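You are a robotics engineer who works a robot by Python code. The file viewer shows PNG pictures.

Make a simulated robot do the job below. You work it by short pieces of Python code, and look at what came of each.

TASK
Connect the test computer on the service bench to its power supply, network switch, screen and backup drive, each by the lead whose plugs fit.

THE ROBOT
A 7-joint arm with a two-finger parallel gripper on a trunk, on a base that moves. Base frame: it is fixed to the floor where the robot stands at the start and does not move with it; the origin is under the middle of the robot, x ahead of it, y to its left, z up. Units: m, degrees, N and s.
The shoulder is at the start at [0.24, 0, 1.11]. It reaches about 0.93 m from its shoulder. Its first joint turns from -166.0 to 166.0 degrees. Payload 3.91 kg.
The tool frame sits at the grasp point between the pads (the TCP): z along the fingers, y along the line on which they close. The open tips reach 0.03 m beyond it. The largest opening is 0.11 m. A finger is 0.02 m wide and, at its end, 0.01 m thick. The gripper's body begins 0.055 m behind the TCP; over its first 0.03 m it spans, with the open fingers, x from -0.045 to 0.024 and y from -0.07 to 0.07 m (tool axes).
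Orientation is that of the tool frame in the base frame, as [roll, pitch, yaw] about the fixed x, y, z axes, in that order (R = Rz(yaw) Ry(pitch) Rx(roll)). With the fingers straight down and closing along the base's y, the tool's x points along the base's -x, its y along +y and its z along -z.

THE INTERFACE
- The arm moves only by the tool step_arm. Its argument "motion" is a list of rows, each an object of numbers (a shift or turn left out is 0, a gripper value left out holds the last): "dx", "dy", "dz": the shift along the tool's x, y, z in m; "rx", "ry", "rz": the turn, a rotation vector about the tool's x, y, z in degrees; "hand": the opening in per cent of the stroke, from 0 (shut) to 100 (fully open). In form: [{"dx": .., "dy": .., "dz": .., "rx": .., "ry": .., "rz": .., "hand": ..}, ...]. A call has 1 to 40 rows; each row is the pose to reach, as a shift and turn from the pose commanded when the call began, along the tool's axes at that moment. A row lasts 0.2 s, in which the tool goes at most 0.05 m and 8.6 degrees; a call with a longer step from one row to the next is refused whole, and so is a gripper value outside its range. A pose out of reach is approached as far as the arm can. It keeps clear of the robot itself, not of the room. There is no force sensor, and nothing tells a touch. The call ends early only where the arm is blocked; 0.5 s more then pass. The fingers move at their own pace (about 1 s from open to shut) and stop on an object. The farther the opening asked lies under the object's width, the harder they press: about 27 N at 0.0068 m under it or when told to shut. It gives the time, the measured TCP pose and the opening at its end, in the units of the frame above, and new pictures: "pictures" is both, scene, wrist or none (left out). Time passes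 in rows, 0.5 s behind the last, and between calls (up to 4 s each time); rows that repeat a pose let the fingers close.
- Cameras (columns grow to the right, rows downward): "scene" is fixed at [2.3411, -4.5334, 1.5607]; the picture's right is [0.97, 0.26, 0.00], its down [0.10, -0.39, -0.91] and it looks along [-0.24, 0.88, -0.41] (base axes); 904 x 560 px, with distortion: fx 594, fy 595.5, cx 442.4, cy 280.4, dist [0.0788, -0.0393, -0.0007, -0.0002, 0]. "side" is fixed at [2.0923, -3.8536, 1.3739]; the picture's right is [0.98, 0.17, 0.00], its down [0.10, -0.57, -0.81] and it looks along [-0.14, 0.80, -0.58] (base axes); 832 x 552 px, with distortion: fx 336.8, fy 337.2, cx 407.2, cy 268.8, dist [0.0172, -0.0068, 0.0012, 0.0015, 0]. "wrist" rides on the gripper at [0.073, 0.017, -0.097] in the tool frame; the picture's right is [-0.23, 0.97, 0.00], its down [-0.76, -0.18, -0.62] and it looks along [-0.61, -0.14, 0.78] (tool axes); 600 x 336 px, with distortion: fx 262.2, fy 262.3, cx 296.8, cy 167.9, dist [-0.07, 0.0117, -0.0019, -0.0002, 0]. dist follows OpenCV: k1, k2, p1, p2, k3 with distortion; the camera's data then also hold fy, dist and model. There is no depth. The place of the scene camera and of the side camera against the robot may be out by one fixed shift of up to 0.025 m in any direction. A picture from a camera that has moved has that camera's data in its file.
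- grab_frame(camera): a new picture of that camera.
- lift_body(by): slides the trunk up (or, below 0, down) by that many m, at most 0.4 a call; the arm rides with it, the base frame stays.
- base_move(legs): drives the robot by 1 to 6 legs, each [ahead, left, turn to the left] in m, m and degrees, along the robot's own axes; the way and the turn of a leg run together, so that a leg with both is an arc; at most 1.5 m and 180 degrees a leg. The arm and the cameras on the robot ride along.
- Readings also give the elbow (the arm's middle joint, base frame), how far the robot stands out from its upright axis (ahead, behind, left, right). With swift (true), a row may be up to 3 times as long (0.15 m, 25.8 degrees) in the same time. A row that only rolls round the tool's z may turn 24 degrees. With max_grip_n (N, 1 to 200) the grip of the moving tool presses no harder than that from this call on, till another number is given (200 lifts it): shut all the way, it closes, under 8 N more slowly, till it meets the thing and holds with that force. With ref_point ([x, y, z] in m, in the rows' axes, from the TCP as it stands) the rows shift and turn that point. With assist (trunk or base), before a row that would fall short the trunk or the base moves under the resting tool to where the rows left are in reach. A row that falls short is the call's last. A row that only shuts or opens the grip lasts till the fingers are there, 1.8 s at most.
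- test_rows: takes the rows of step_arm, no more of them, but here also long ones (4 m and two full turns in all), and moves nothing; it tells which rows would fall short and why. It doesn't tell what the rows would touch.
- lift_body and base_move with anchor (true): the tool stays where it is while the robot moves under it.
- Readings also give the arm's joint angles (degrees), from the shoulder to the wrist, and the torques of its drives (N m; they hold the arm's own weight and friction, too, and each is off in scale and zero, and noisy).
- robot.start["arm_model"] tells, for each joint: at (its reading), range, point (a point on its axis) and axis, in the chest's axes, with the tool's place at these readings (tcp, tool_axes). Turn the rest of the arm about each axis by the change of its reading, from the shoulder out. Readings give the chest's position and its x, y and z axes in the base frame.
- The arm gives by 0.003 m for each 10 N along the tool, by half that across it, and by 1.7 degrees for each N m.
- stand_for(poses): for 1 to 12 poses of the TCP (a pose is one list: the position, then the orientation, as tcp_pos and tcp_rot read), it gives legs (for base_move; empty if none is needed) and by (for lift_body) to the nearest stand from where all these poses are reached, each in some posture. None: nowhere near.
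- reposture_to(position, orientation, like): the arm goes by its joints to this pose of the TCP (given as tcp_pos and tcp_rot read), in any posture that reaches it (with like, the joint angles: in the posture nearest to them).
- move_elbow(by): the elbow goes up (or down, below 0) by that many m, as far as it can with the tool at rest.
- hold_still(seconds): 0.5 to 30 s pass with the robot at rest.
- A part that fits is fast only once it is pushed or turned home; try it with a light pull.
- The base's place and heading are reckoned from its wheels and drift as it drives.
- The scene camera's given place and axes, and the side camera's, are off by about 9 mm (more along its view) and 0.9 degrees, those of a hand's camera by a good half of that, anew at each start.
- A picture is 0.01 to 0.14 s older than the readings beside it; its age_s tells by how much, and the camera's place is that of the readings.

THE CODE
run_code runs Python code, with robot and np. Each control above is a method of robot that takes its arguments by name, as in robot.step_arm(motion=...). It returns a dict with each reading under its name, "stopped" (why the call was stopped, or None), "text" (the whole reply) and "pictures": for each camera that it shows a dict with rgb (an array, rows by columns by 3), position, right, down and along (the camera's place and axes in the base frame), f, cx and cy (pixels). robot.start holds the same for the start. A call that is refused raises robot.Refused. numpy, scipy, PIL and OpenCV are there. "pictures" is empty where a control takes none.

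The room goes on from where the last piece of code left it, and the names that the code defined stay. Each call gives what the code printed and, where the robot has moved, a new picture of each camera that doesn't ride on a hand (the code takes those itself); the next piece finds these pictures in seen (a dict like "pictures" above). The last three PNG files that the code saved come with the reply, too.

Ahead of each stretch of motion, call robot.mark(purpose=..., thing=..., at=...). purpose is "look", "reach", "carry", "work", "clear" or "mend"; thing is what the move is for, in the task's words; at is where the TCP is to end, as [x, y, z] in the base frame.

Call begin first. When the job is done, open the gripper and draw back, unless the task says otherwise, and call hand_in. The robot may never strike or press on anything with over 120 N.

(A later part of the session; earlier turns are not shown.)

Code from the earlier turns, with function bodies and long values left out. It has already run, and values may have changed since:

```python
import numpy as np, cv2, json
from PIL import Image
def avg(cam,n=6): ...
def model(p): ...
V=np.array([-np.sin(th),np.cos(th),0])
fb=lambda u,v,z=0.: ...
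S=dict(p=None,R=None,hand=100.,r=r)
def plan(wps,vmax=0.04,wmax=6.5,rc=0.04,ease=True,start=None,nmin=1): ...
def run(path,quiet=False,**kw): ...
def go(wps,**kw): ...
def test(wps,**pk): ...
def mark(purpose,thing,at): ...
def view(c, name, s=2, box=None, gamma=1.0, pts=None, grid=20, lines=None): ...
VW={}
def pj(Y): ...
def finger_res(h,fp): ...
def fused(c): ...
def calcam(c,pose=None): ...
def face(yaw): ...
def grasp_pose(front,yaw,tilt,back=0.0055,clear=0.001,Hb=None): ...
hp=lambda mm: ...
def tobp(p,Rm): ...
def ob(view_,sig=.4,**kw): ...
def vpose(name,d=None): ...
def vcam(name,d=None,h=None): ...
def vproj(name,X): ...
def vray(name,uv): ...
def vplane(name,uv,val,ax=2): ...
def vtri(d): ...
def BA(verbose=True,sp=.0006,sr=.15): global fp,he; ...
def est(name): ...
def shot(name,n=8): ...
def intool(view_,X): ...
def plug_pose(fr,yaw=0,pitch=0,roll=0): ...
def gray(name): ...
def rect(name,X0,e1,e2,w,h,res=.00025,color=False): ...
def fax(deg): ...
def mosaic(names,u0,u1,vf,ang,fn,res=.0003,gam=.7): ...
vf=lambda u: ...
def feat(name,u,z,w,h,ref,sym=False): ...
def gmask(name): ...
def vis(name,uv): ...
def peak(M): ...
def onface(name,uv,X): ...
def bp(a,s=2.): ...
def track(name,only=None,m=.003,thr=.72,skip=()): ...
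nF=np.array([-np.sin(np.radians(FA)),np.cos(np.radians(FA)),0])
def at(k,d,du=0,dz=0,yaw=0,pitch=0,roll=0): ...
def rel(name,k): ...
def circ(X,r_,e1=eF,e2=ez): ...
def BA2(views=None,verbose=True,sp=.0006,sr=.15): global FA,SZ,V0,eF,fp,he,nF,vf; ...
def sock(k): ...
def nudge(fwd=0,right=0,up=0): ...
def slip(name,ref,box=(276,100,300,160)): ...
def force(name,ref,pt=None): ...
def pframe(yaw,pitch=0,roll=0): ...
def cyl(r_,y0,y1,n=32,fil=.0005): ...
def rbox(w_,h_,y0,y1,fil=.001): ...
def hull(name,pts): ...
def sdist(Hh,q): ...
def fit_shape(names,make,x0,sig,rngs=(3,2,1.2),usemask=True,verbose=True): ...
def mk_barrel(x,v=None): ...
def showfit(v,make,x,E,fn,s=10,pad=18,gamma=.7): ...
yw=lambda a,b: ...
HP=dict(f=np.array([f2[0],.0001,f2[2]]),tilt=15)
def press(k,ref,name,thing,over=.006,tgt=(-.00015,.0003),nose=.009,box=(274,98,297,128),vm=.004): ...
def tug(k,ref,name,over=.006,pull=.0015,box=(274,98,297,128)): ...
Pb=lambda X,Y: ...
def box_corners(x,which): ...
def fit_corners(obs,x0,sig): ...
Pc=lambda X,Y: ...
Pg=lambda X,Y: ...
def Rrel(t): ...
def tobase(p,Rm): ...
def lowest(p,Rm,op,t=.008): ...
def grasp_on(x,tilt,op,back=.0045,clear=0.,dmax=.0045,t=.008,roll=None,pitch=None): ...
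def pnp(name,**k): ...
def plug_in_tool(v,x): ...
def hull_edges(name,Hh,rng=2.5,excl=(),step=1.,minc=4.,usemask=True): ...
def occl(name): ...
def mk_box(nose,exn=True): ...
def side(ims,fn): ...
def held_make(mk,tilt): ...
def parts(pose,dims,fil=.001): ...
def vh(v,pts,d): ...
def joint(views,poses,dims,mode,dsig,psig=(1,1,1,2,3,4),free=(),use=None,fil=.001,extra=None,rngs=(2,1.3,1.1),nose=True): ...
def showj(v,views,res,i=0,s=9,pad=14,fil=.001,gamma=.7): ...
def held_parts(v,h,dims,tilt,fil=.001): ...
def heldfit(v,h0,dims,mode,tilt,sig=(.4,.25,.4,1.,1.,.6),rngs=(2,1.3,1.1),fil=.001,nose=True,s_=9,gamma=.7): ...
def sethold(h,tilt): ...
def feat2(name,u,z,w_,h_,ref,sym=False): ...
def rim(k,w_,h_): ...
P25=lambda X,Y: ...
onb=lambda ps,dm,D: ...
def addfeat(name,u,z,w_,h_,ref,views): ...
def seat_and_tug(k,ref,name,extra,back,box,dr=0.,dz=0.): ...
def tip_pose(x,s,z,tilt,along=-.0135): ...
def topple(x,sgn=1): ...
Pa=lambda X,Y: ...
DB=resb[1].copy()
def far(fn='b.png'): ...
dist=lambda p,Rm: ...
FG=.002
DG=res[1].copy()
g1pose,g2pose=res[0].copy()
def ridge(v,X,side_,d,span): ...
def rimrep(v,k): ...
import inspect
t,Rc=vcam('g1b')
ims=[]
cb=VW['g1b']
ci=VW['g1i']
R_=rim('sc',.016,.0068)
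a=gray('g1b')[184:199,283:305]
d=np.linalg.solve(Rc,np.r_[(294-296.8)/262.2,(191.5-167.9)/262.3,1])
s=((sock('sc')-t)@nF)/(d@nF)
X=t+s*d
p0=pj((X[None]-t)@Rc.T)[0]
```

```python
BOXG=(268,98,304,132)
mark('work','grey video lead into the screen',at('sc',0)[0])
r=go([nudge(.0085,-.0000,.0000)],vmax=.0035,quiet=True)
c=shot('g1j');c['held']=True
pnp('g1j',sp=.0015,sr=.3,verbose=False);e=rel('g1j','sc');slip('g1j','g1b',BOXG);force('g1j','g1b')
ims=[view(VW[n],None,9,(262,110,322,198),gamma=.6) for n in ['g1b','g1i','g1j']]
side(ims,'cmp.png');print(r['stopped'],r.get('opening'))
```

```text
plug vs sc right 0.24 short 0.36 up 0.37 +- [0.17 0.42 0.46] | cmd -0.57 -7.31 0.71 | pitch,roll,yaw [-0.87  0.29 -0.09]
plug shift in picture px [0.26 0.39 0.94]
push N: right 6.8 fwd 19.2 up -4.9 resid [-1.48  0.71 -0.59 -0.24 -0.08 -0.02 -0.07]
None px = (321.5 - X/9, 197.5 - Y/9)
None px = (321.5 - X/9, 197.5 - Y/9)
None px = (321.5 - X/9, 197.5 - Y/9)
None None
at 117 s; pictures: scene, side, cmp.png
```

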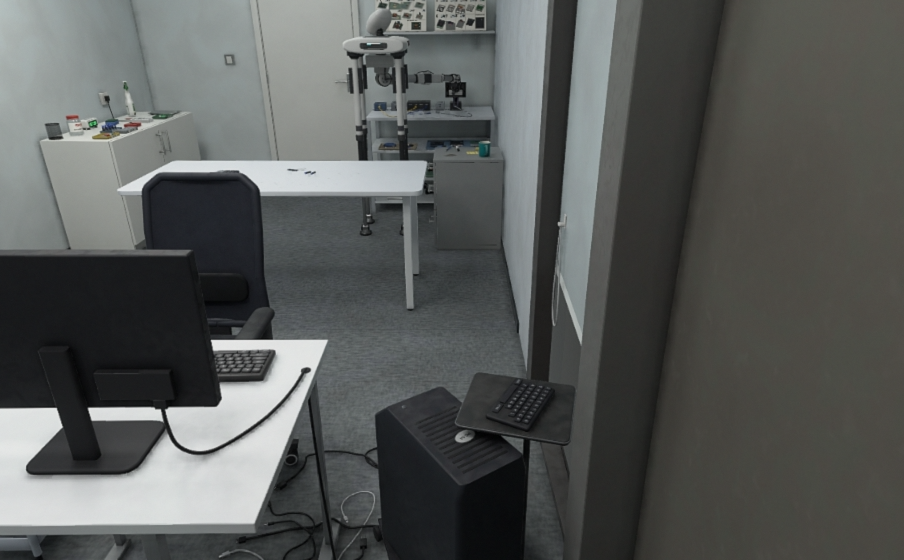

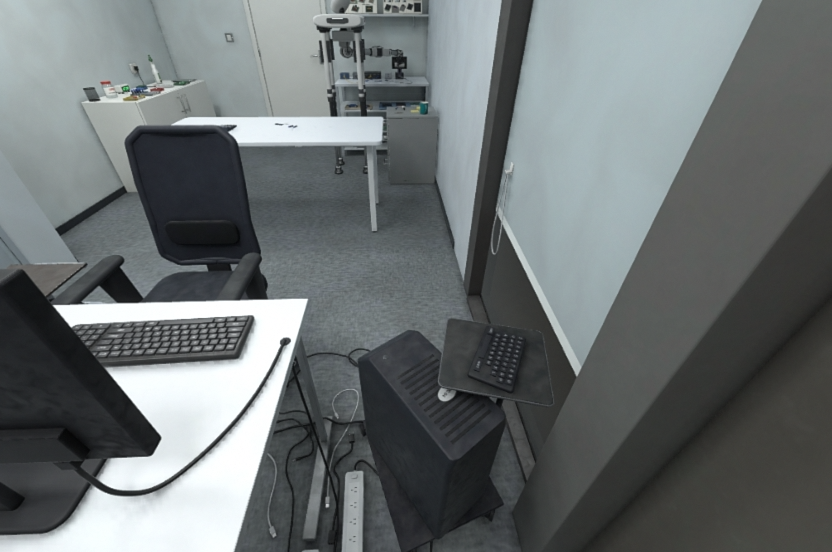

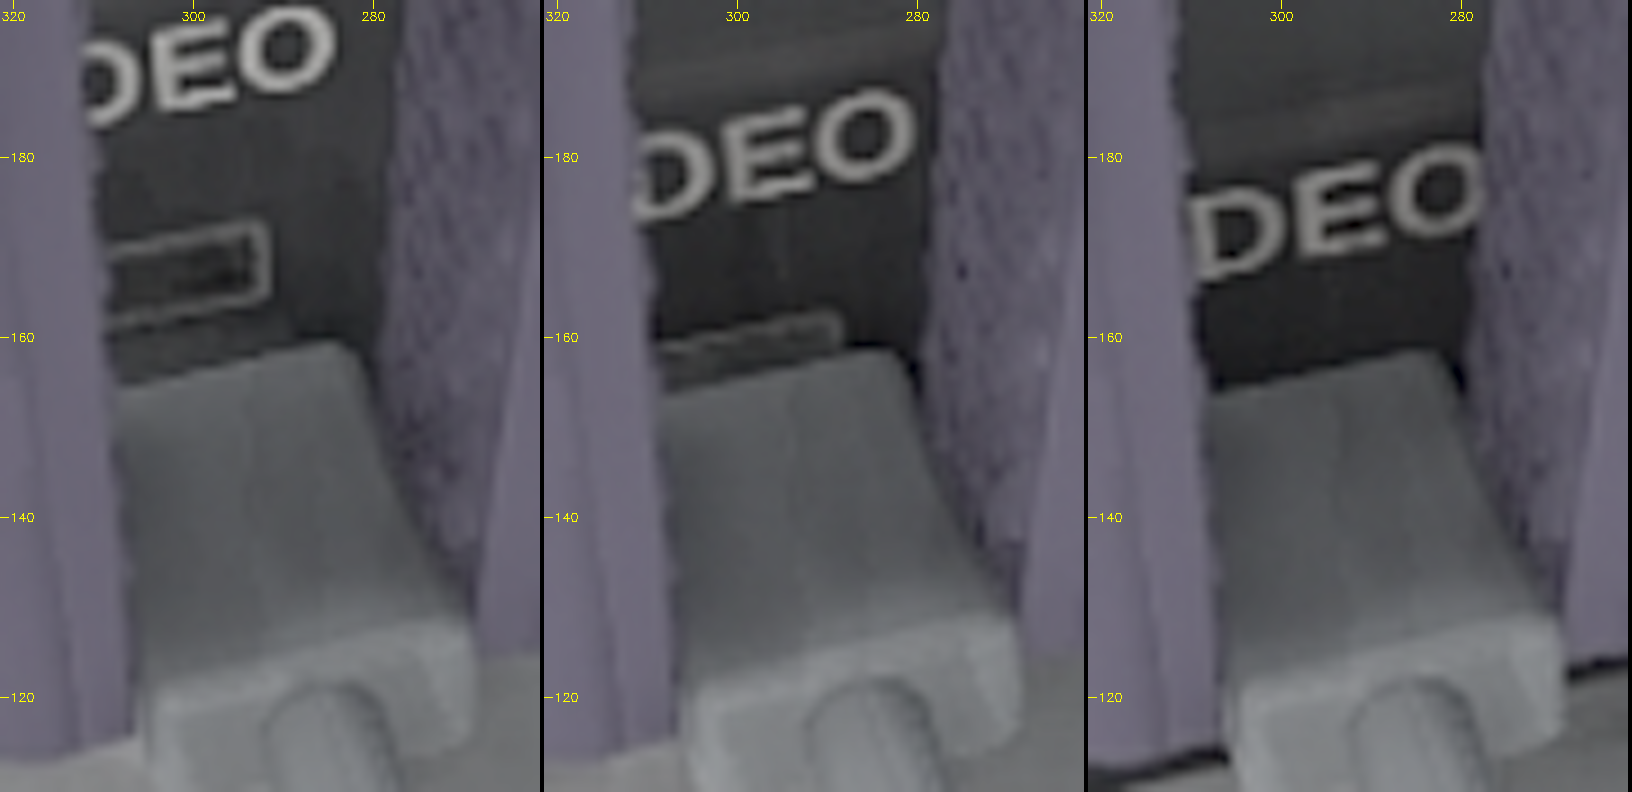

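```python
mark('work','grey video lead in the screen: seat and light pull',at('sc',0)[0])
e=seat_and_tug('sc','g1b','g1m',.0025,.0098,BOXG,dr=0.0001,dz=0.0)
VW['g1m']['held']=True
ims=[view(VW[n],None,9,(262,110,322,198),gamma=.6) for n in ['g1j','g1m']]
side(ims,'cmp.png')
view(VW['g1m'],'full.png',2,gamma=.8)
```

```text
plug vs sc right 0.17 short 0.28 up 0.35 +- [0.15 0.4  0.42] | cmd -0.47 2.49 0.71 | pitch,roll,yaw [ 0.22 -0.22 -0.14]
plug shift in picture px [0.24 0.4  0.93]
push N: right -4.6 fwd -8.1 up 1.5 resid [-0.29 -0.19  0.15 -0.39  0.02 -0.01 -0.03]
None px = (321.5 - X/9, 197.5 - Y/9)
None px = (321.5 - X/9, 197.5 - Y/9)
full.png px = (599.5 - X/2, 335.5 - Y/2)
at 119 s; pictures: scene, side, cmp.png, full.png
```

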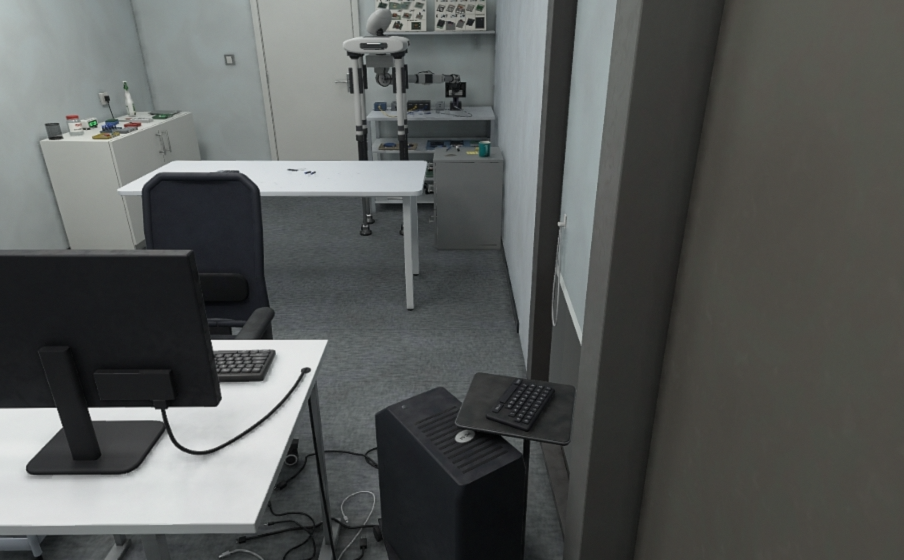

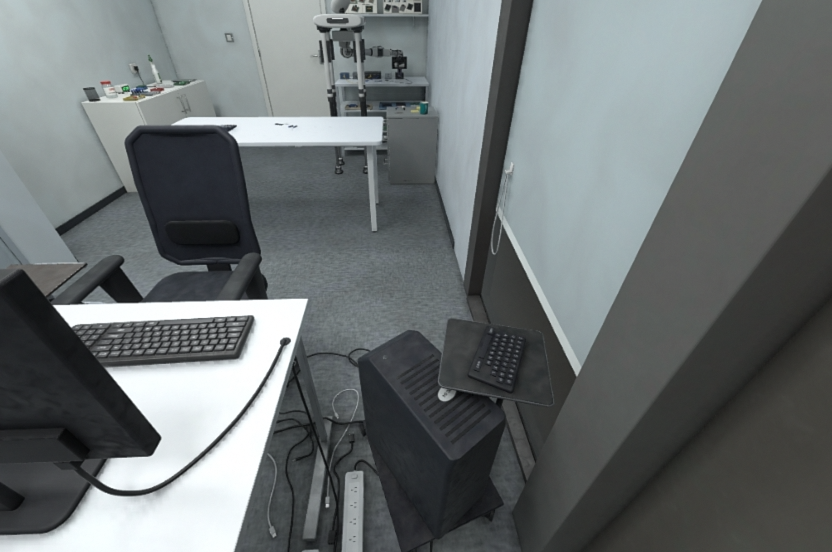

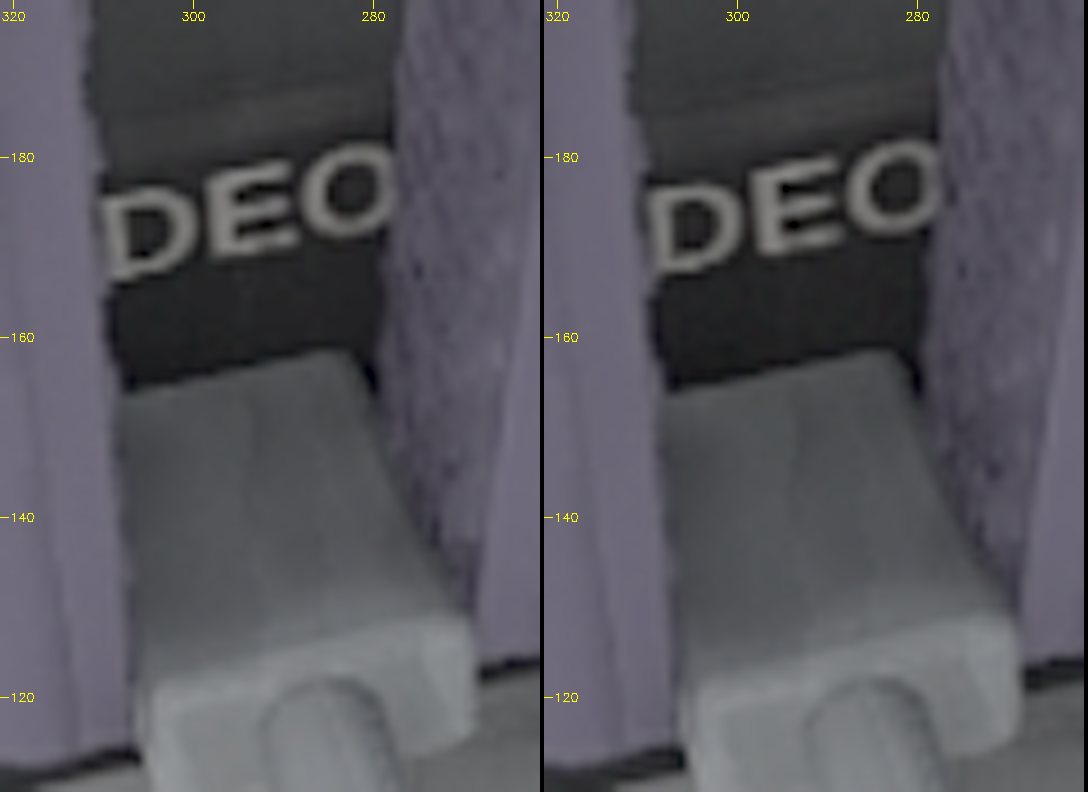

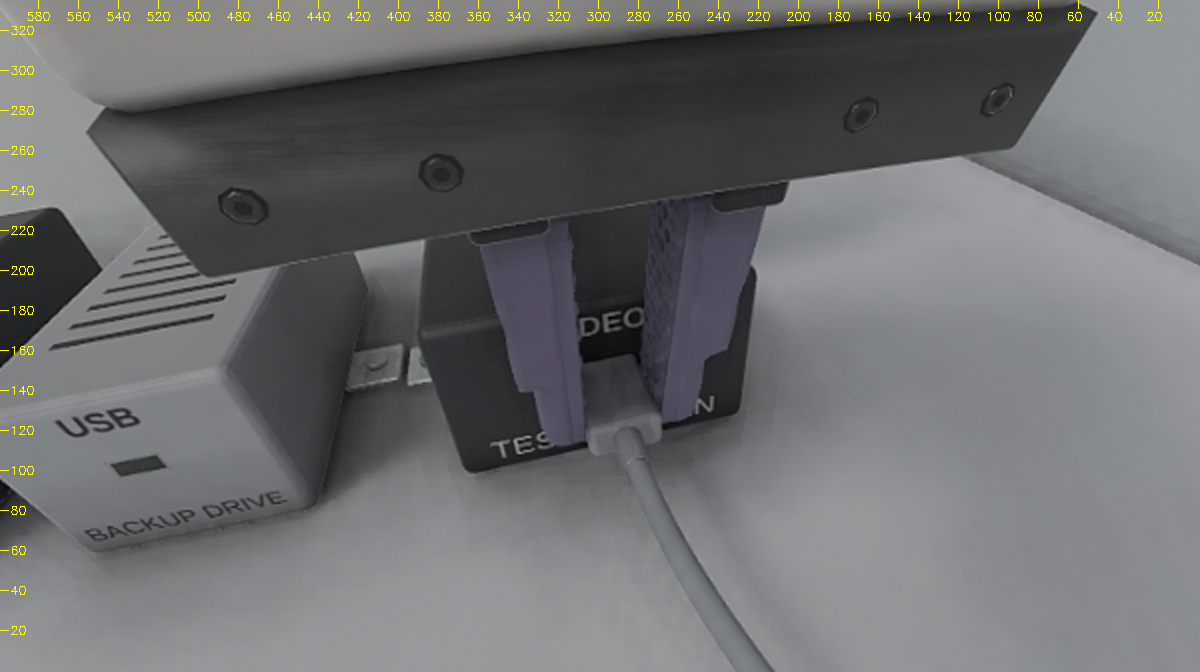

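```python
far('b.png')
a=view(VW['g1h'],'a.png',2,gamma=.9)
a=view(VW['g1a'],'c.png',2,gamma=.9)
print(g2pose)
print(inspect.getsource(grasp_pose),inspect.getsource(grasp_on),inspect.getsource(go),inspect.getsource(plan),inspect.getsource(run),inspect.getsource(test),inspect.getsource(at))
```

```text
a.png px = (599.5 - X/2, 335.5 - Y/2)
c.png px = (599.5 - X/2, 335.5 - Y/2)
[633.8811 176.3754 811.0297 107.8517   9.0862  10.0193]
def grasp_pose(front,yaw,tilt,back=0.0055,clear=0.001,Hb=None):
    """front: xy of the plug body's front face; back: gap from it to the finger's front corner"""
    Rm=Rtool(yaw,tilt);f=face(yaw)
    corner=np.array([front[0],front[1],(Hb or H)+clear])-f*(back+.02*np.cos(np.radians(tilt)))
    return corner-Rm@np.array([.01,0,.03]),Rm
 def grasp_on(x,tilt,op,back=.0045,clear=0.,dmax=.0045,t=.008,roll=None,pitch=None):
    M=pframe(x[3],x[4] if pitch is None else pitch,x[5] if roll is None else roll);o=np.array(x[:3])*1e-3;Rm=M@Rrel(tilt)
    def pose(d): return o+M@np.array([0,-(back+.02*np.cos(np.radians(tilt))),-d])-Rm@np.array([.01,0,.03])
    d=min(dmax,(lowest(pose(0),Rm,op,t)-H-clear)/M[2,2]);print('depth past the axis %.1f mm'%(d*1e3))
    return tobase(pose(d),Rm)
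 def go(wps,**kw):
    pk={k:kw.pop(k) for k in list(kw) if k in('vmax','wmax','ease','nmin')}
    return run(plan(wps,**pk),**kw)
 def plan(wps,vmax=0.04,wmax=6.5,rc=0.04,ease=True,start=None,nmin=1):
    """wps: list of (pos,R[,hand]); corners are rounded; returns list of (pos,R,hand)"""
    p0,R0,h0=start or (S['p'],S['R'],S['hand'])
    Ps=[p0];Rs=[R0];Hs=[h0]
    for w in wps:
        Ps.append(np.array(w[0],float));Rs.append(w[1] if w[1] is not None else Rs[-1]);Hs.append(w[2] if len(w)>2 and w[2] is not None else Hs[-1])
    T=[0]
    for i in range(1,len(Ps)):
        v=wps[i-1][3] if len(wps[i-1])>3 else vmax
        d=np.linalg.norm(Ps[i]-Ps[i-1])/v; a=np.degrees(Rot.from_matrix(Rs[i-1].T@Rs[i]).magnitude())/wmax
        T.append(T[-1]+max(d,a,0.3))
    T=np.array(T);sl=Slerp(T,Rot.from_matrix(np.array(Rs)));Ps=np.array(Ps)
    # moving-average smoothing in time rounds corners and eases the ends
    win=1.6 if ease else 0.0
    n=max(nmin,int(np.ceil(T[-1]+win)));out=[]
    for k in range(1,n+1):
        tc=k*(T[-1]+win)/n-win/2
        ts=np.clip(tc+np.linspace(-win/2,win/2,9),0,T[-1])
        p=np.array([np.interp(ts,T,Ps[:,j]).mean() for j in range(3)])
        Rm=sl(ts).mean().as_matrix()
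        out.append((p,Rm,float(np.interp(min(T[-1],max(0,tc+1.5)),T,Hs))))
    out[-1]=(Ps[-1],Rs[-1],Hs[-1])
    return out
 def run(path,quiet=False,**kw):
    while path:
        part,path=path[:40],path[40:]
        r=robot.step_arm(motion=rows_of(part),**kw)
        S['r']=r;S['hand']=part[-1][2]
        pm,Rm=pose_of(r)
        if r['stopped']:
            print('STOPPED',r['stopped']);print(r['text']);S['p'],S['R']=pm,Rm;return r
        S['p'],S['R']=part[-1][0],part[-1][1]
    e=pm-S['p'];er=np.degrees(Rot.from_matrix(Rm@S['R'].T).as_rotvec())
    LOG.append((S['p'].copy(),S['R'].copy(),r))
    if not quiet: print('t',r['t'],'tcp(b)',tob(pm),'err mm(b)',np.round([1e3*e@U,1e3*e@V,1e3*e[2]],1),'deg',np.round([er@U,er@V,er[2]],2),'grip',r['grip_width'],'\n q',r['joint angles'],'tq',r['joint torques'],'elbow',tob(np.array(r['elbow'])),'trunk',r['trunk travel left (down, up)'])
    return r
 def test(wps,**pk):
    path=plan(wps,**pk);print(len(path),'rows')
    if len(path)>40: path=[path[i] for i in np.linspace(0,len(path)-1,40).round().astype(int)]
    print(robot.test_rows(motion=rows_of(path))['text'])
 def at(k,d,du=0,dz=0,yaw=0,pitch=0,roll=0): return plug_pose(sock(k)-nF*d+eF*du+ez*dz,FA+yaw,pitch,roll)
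at 119 s; pictures: b.png, a.png, c.png
```

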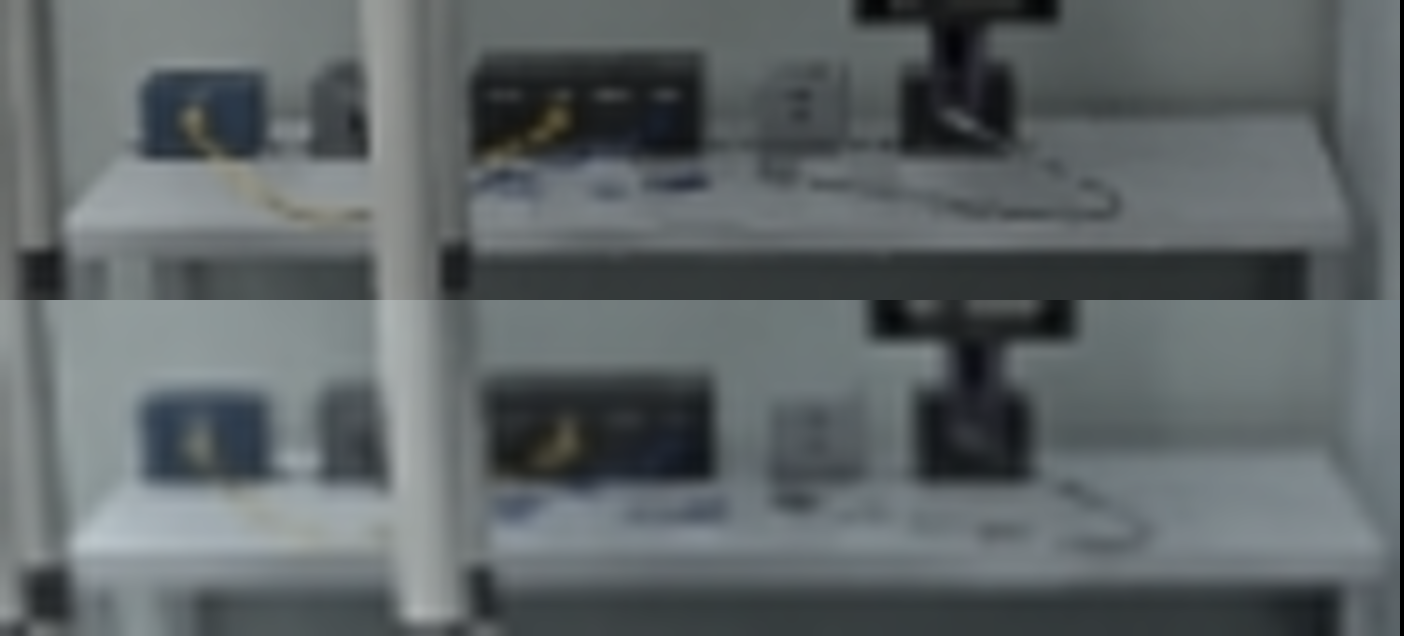

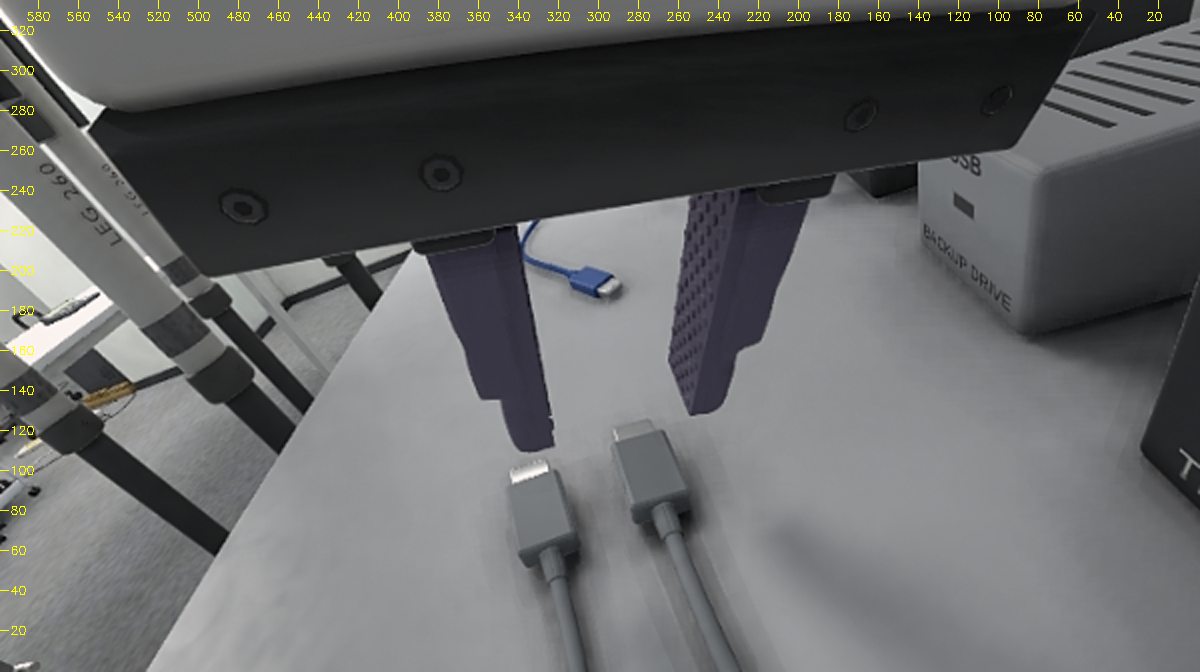

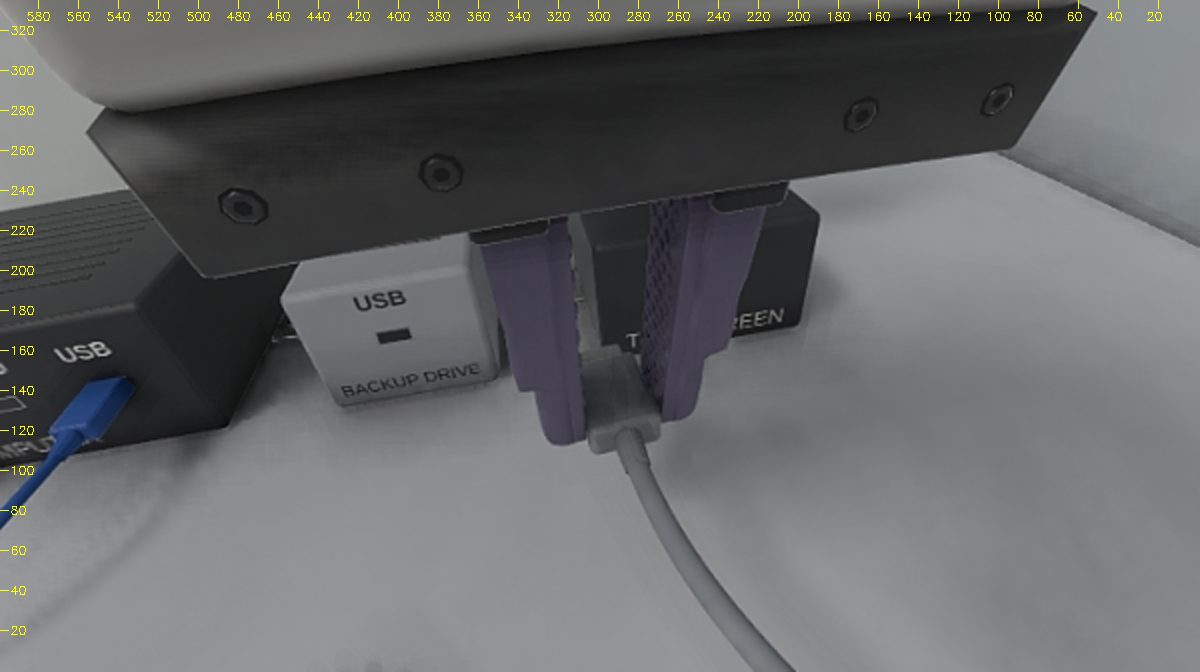

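```python
s2=avg('scene',24);s3=avg('side',24)
def projc(c,X,dist,fy):
    X=np.atleast_2d(X);d=(X-np.array(c['position']));P=np.c_[d@np.array(c['right']),d@np.array(c['down']),d@np.array(c['along'])]
    K=np.array([[c['f'],0,c['cx']],[0,fy,c['cy']],[0,0,1]]);return cv2.projectPoints(P,np.zeros(3),np.zeros(3),K,np.array(dist))[0][:,0]
D2=[0.0788,-0.0393,-0.0007,-0.0002,0];D3=[0.0172,-0.0068,0.0012,0.0015,0]
b2=vplane('g1h',(303,194),.806);print('b2',b2)
K_={'bk':sock('bk'),'sc':sock('sc'),'sw':sock('sw'),'lan':sock('lan'),'b2':b2}
for k,X in K_.items(): print(k,projc(s2,fb(*X),D2,595.5).round(2),projc(s3,fb(*X),D3,337.2).round(2))
a=s2['rgb'][100:122,415:480];b=s3['rgb'][72:87,372:416]
A=cv2.resize(a,None,fx=24,fy=24,interpolation=cv2.INTER_LANCZOS4);B=cv2.resize(b,None,fx=36,fy=36,interpolation=cv2.INTER_LANCZOS4)
st=lambda A:np.clip((A.astype(float)-30)*2.2,0,255).astype(np.uint8)
Image.fromarray(np.vstack([st(A),st(B)[:,:A.shape[1]]])).save('b.png')
```

```text
b2 [0.4955 0.1926 0.806 ]
bk [[452.74 105.25]] [[387.56  82.41]]
sc [[468.36 105.29]] [[398.76  82.31]]
sw [[392.61 104.96]] [[343.98  82.78]]
lan [[428.67 105.17]] [[370.2   82.57]]
b2 [[442.67 111.51]] [[380.69  87.12]]
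at 119 s; pictures: b.png
```

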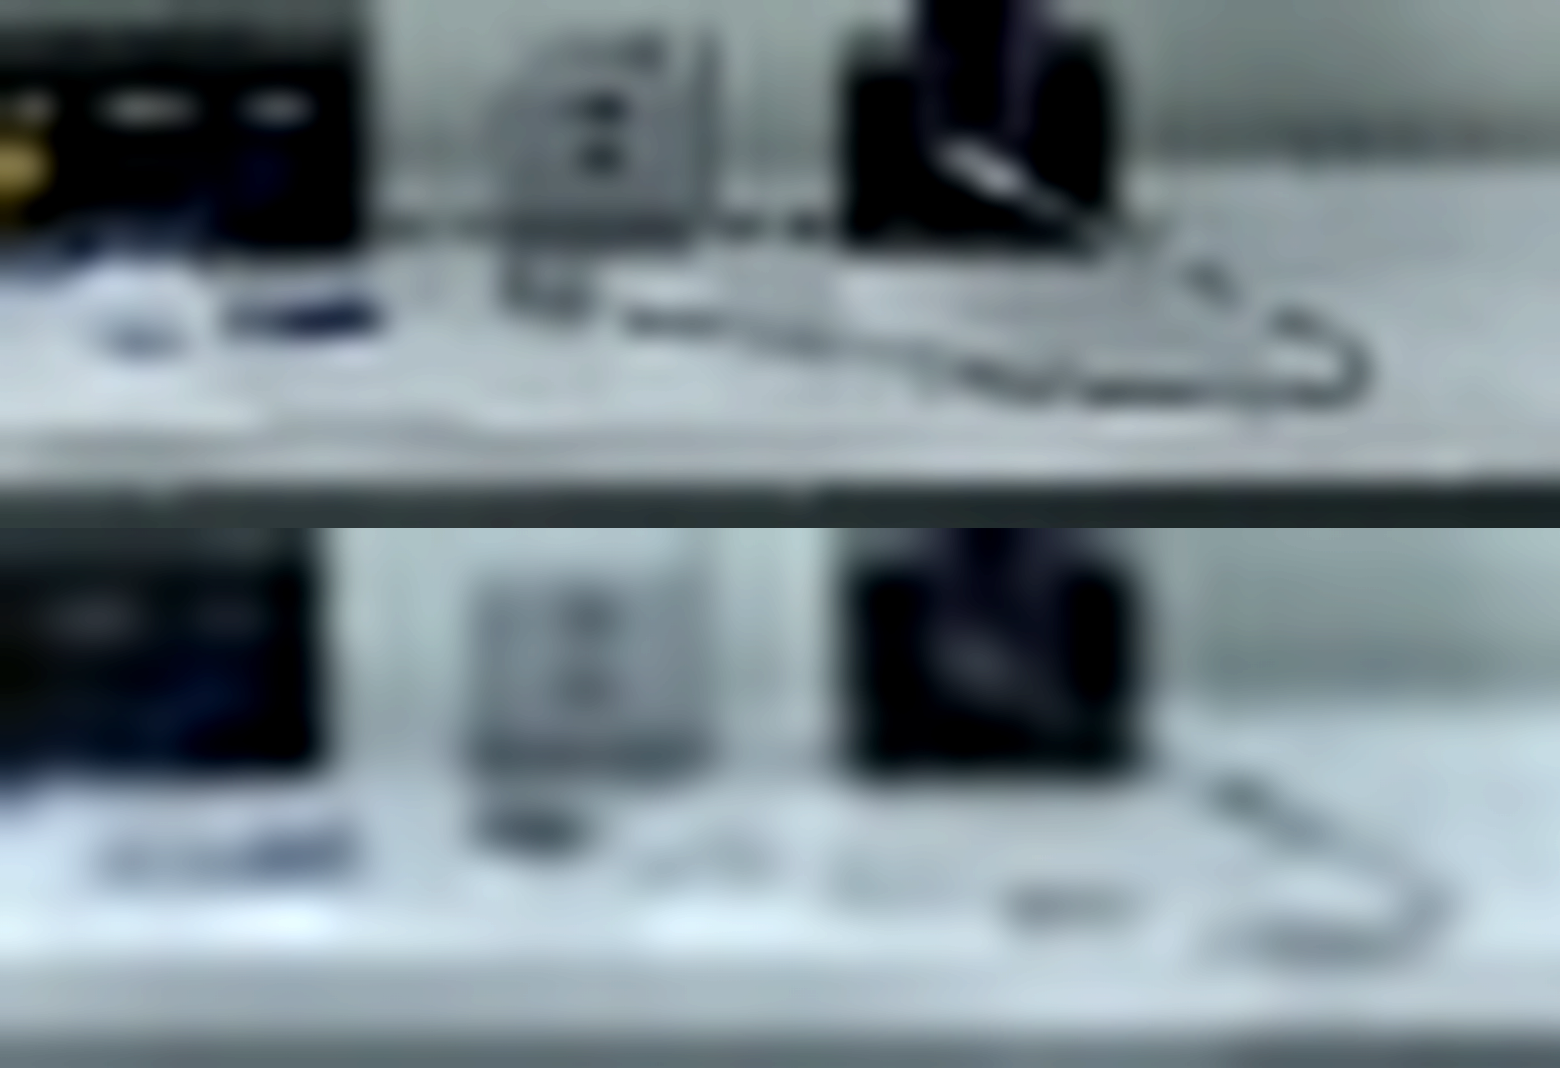

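```python
from scipy.optimize import least_squares
def bp(c,uv,dist,fy,off,z):
    f=lambda x:projc(c,fb(x[0],x[1],z),dist,fy)[0]+off-uv
    return least_squares(f,[.6,.2]).x.round(3)
o2=np.array([439.58-452.74,106.08-105.25+.1]);o3=np.array([372+582/36-.5-387.56,72+(688-528)/36-.5-82.41])
for nm,XY,z in [('b2',(335,316),.806),('g2',(545,292),.808),('c',(670,320),.803),('c',(800,340),.803),('c',(1010,385),.803),('c',(1150,392),.803),('c',(1320,398),.803),('c',(1360,372),.803)]:
    print(nm,bp(s2,np.array([415+XY[0]/24-.5,100+XY[1]/24-.5]),D2,595.5,o2,z))
for nm,XY,z in [('b2',(305,852),.806),('g2',(535,830),.808),('c',(720,855),.803),('c',(890,880),.803),('c',(1070,908),.803),('c',(1320,945),.803),('c',(1440,910),.803)]:
    print(nm,bp(s3,np.array([372+XY[0]/36-.5,72+(XY[1]-528)/36-.5]),D3,337.2,o3,z))
```

```text
b2 [0.487 0.179]
g2 [0.56  0.224]
c [0.604 0.195]
c [0.65  0.151]
c [0.723 0.053]
c [0.77  0.038]
c [0.828 0.027]
c [0.843 0.084]
b2 [0.486 0.205]
g2 [0.56  0.235]
c [0.621 0.215]
c [0.675 0.156]
c [0.731 0.091]
c [0.806 0.008]
c [0.848 0.08 ]
at 119 s; pictures: none, as the robot has not moved
```

```python
p1=S['p']-S['R'][:,2]*.05-V*.008
pg,Rg=grasp_pose(fb(.552,.237),52,13,.0055,.001);ph=pg-Rg[:,2]*.055
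test([(p1,S['R'],hp(32)),(ph,Rg,hp(42))])
mark('clear','grey video lead at the screen',p1)
run([(S['p'],S['R'],hp(32))],quiet=True)
go([(p1,S['R'])],vmax=.025,quiet=True)
mark('reach','grey video lead, second plug',pg)
go([(ph,Rg,hp(42))],vmax=.04)
c=shot('g2h');pnp('g2h')
view(c,'a.png',2,gamma=.9);
```

```text
11 rows
every row is in reach
t 123.8 tcp(b) [0.5795 0.2151 0.8837] err mm(b) [ 0.5 -0.8 -2.6] deg [0.12 0.16 0.14] grip 0.0419 
 q [96.4, 90.4, -94.4, 86.6, 102.3, -79.4, -62.2] tq [0.44, 14.47, 9.61, 0.03, 0.18, 0.02, 0.08] elbow [ 0.5303 -0.1624  1.1107] trunk [-0.625, 0.058]
Traceback (most recent call last):
  File "code91", line 9, in <module>
    c=shot('g2h');pnp('g2h')
                  ~~~^^^^^^^
  File "code40", line 4, in pnp
    if not [q for q in track(name) if len(OBS[q])>1]: print(name,'no labels in view');return
                       ~~~~~^^^^^^
  File "code20", line 59, in track
    I=bp(rect(name,X,e1,ez,F['w']+2*m,F['h']+2*m)[0])
TypeError: bp() missing 5 required positional arguments: 'uv', 'dist', 'fy', 'off', and 'z'
at 124 s; pictures: scene, side
```

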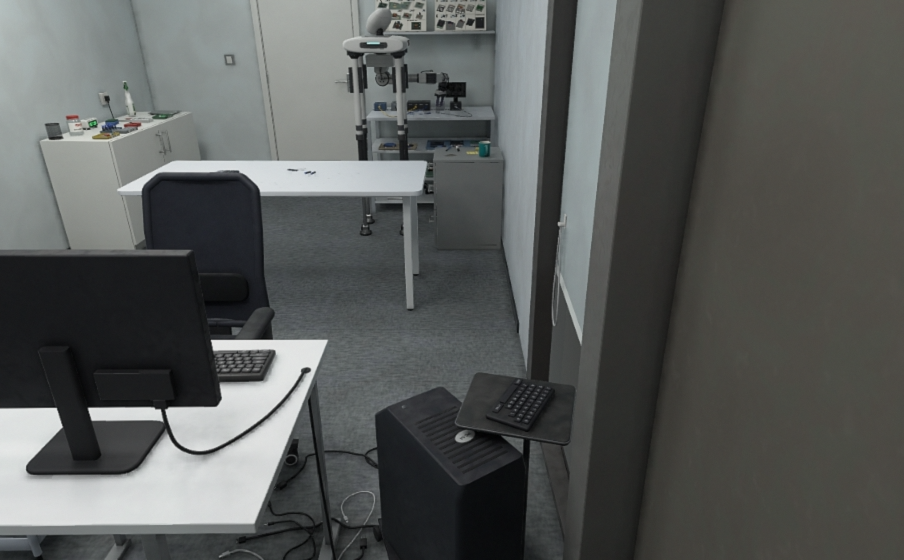

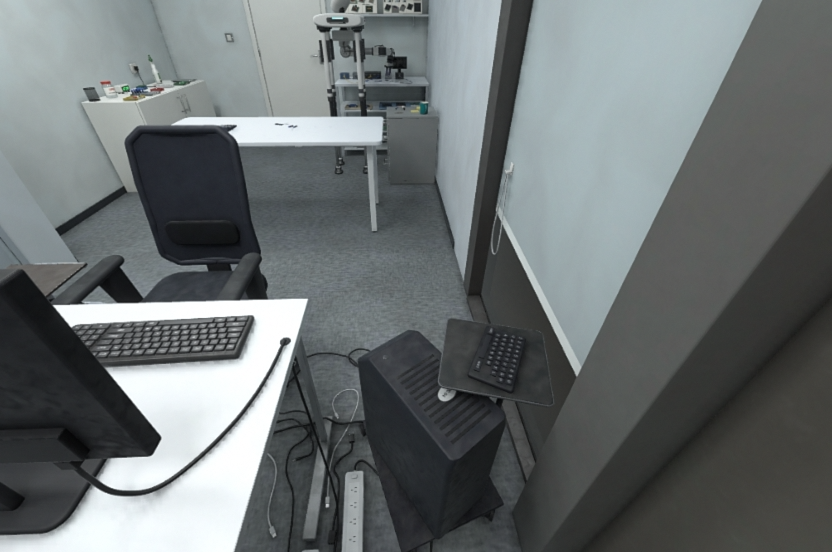

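```python
# other names I may have clobbered lately
bp_far=bp
def bp(a,s=2.): return cv2.GaussianBlur(a,(0,0),s)-cv2.GaussianBlur(a,(0,0),12)
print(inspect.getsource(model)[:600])
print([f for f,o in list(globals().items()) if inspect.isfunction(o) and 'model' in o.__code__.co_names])
pnp('g2h')
c=VW['g2h'];view(c,'a.png',2,gamma=.9);
```

```text
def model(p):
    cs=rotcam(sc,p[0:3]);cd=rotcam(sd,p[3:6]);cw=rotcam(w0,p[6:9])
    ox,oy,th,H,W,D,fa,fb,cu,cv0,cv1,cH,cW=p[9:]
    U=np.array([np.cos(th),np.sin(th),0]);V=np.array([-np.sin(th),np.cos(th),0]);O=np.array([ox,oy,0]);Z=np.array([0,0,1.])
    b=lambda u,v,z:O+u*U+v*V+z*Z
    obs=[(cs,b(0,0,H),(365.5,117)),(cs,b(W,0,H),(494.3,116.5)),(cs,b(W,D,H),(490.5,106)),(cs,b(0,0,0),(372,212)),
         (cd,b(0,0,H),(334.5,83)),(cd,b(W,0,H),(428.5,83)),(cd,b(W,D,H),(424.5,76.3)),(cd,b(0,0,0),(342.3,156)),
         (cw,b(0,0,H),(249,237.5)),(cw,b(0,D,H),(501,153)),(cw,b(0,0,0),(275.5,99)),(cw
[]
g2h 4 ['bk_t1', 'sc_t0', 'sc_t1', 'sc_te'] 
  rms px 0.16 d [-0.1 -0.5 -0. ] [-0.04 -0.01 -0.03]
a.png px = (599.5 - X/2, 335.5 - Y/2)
at 124 s; pictures: a.png
```

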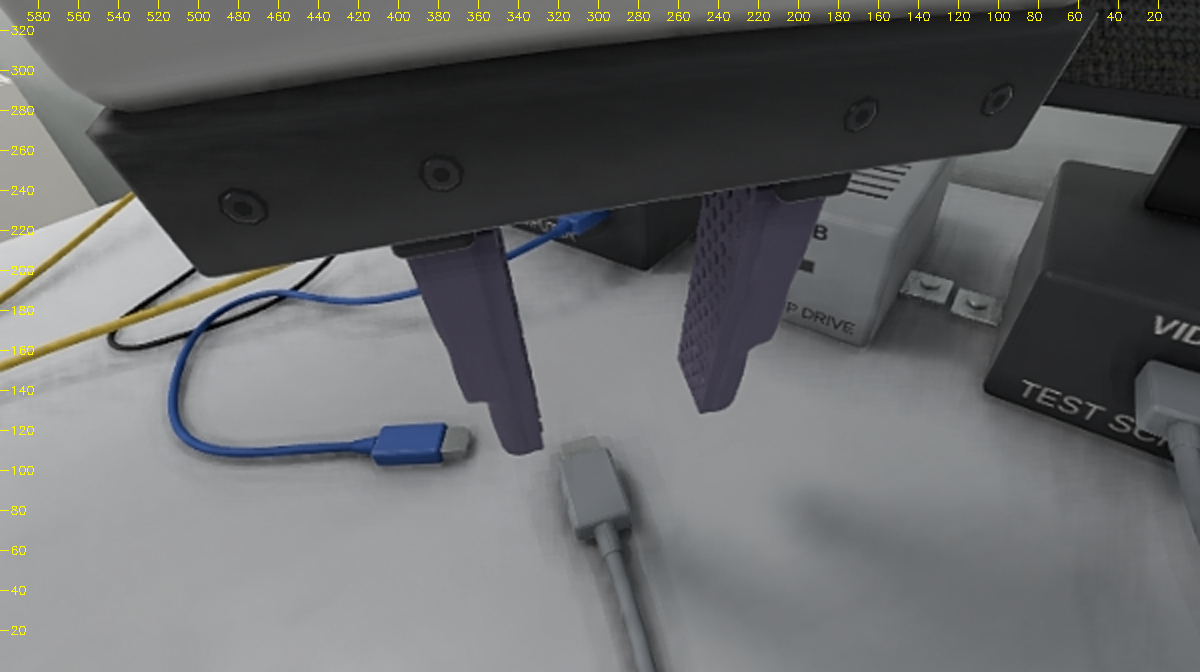

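```python
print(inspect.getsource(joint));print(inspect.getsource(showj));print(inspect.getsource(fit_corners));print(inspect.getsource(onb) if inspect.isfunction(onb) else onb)
side([view(c,None,10,(275,50,330,125),gamma=.9,grid=10),view(c,None,10,(355,95,430,135),gamma=.9,grid=10)],'a.png')
```

```text
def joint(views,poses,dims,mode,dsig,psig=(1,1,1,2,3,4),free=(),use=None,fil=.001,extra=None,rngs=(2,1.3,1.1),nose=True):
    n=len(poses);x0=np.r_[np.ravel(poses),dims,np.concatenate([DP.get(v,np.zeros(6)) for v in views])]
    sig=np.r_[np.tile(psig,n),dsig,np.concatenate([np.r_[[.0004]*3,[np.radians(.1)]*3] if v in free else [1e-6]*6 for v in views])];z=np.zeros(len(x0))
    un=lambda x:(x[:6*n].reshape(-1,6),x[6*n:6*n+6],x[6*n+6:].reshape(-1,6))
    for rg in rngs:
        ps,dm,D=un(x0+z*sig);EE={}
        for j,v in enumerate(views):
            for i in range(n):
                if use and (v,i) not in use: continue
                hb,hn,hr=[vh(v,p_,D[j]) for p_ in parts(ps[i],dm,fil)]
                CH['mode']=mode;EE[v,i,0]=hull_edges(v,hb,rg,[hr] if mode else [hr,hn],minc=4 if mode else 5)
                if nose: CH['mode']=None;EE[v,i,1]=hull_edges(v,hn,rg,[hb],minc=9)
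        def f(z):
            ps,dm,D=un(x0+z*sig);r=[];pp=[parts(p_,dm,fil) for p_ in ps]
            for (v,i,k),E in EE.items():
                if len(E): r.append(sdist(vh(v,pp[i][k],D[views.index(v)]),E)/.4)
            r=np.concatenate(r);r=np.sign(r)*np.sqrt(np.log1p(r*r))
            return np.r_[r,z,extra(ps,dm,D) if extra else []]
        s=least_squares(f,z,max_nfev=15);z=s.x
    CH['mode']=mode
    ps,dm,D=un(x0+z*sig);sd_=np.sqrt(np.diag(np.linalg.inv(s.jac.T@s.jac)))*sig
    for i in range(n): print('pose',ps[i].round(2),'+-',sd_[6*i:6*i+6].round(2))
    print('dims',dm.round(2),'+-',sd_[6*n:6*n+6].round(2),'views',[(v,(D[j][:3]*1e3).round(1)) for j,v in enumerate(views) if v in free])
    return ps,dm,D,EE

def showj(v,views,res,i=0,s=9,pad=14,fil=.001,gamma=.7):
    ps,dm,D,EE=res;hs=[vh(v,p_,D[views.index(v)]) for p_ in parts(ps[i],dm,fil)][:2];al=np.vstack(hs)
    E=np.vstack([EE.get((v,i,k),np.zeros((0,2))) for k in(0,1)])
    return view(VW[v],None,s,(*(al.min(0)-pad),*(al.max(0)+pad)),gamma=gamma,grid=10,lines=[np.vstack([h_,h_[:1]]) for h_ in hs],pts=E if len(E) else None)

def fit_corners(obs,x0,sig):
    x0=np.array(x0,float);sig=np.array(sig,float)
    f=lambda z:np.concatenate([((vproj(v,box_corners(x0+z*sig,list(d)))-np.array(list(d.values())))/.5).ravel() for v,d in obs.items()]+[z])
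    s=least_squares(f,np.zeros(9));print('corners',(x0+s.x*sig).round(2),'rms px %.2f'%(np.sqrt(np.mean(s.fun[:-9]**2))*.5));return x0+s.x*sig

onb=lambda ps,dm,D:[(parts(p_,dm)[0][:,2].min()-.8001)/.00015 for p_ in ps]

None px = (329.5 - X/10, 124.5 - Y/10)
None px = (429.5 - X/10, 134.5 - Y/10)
at 124 s; pictures: a.png
```

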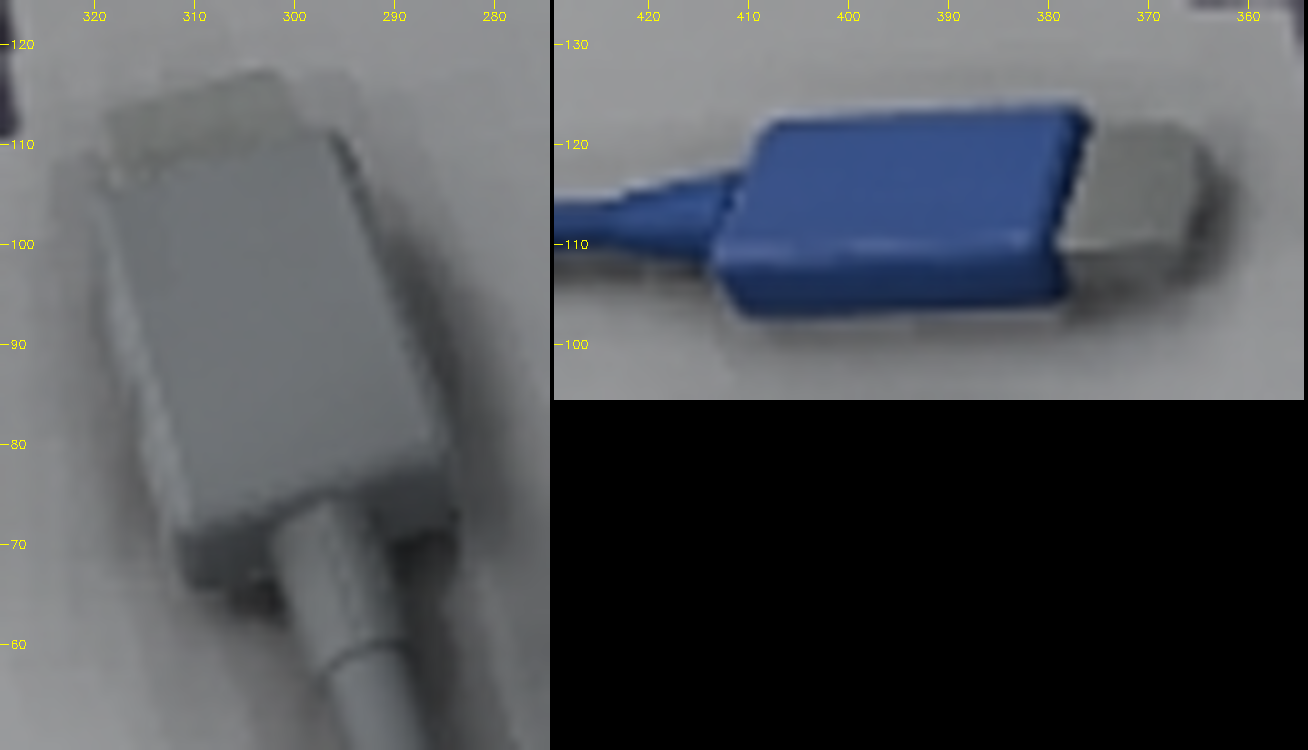

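```python
Pg=lambda X,Y:(329.5-X/10,124.5-Y/10)
x=fit_corners({'g2h':dict(flt=Pg(105,192),frt=Pg(335,130),blt=Pg(187,533),brt=Pg(442,455),bld=Pg(190,595),brd=Pg(463,532))},[552,237,807,52,0,0,19.6,11.3,27.5],[10,10,2,15,10,20,.3,.3,.3])
res=joint(['g2h'],[x[:6]],DG,None,[.1]*6,psig=(1,1,2,2,4,8),extra=onb,fil=FG)
i1=showj('g2h',['g2h'],res,s=10,fil=FG);g2=res[0][0]
Pb=lambda X,Y:(429.5-(X-554)/10,134.5-Y/10)
xb=fit_corners({'g2h':dict(flt=Pb(1078,103),frt=Pb(1040,248),blt=Pb(765,121),brt=Pb(715,255),brd=Pb(738,320),frd=Pb(1060,308))},[505,200,806,-55,0,0,15.2,7.85,26.7],[10,10,2,15,10,20,.3,.3,.3])
resb=joint(['g2h'],[xb[:6]],DB,'b',[.1]*6,psig=(1,1,2,2,4,8),extra=onb)
i2=showj('g2h',['g2h'],resb,s=10)
side([i1,i2],'a.png')
```

```text
corners [551.87 225.13 804.95  53.43   5.35  -1.24  19.18  11.27  27.56] rms px 0.57
pose [552.91 223.71 807.51  53.52   3.17  -2.25] +- [0.18 0.15 0.29 0.24 0.59 0.99]
dims [19.56 11.3  27.51 13.91  4.84  8.38] +- [0.07 0.1  0.1  0.09 0.1  0.1 ] views []
None px = (334.5 - X/10, 131.5 - Y/10)
corners [501.13 198.55 805.21 -49.59  -1.34  -1.23  15.2    7.91  26.56] rms px 0.25
pose [500.18 198.74 804.55 -50.63   0.54  -2.65] +- [0.36 0.2  0.43 0.76 0.85 1.46]
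dims [15.17  7.8  26.68 12.08  4.87  8.52] +- [0.09 0.1  0.1  0.1  0.1  0.1 ] views []
None px = (427.5 - X/10, 137.5 - Y/10)
at 124 s; pictures: a.png
```

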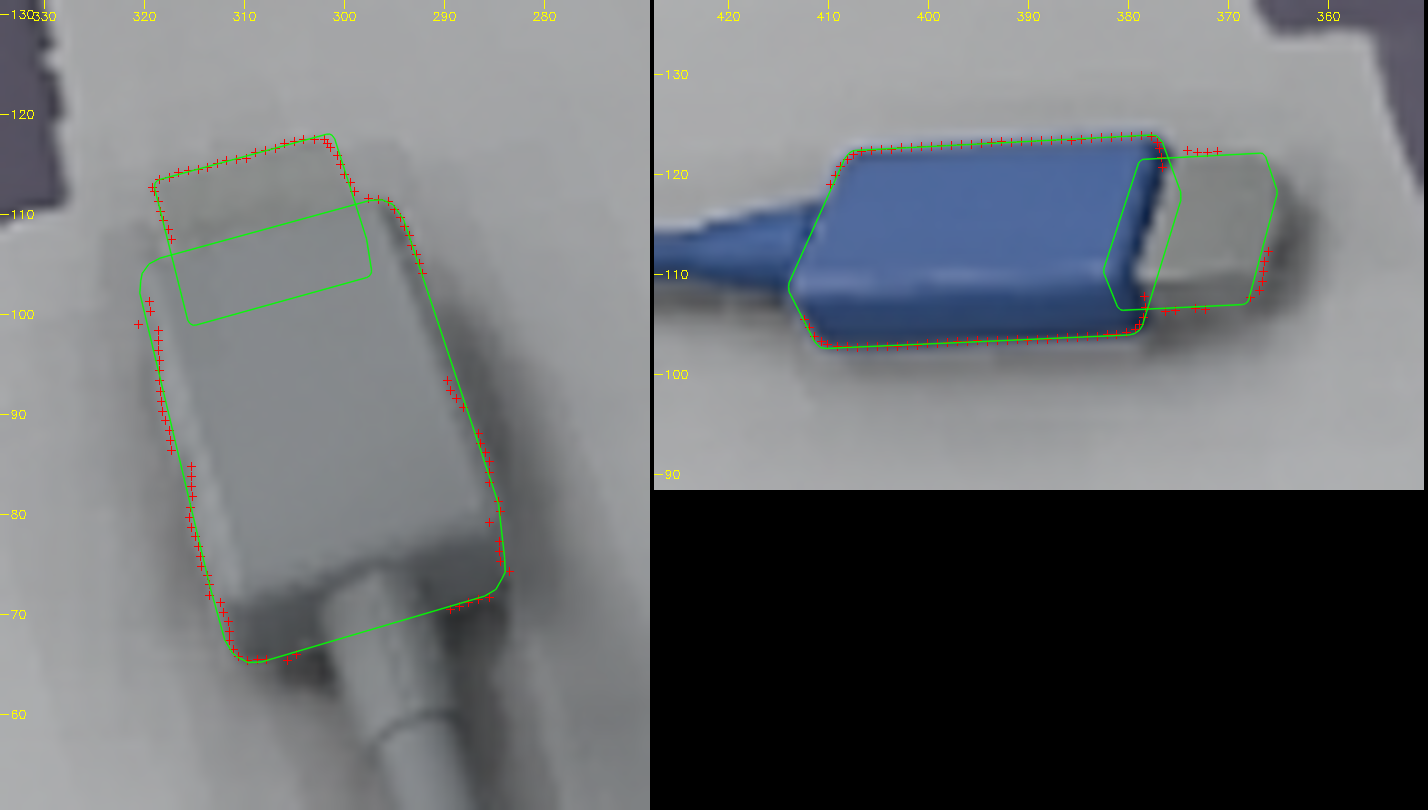

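```python
b2pose=resb[0][0].copy()
xg=g2.copy();xg[:3]=[552.7,224.0,806.2]
pg,Rg=grasp_on(xg,13,.034,back=.005,clear=.0005,roll=0,pitch=0)
mark('reach','grey video lead, second plug',pg)
go([(pg-Rg[:,2]*.022,Rg,hp(34),.025),(pg,Rg,hp(34),.011)])
c=shot('g2g');pnp('g2g')
res=joint(['g2h','g2g'],[g2],DG,None,[.1]*6,psig=(1,1,2,2,4,8),extra=onb,fil=FG,free=('g2g',))
side([showj(v,['g2h','g2g'],res,s=8,fil=FG) for v in ['g2h','g2g']],'b.png')
view(c,'a.png',2,gamma=.9);
```

```text
depth past the axis 4.5 mm
t 125.1 tcp(b) [0.5696 0.2097 0.8336] err mm(b) [-0.4 -1.5  0.4] deg [ 0.04  0.22 -0.06] grip 0.0337 
 q [96.7, 87.4, -98.2, 87.7, 99.5, -75.6, -63.1] tq [0.86, 13.84, 9.39, 0.72, 0.13, 0.12, 0.1] elbow [ 0.5291 -0.1662  1.0887] trunk [-0.625, 0.058]
g2g 3 ['bk_t1', 'sc_t0', 'sc_te'] 
  rms px 0.12 d [ 0.6 -0.  -0.3] [-0.04  0.02 -0.1 ]
pose [552.81 223.56 807.54  54.18   3.53  -0.59] +- [0.13 0.12 0.21 0.18 0.42 0.54]
dims [19.71 11.34 27.5  13.92  4.82  8.34] +- [0.06 0.09 0.09 0.08 0.1  0.09] views [('g2g', array([ 0.5,  0.7, -0.5]))]
None px = (334.5 - X/8, 131.5 - Y/8)
None px = (328.5 - X/8, 184.5 - Y/8)
a.png px = (599.5 - X/2, 335.5 - Y/2)
at 125 s; pictures: scene, side, b.png, a.png
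```

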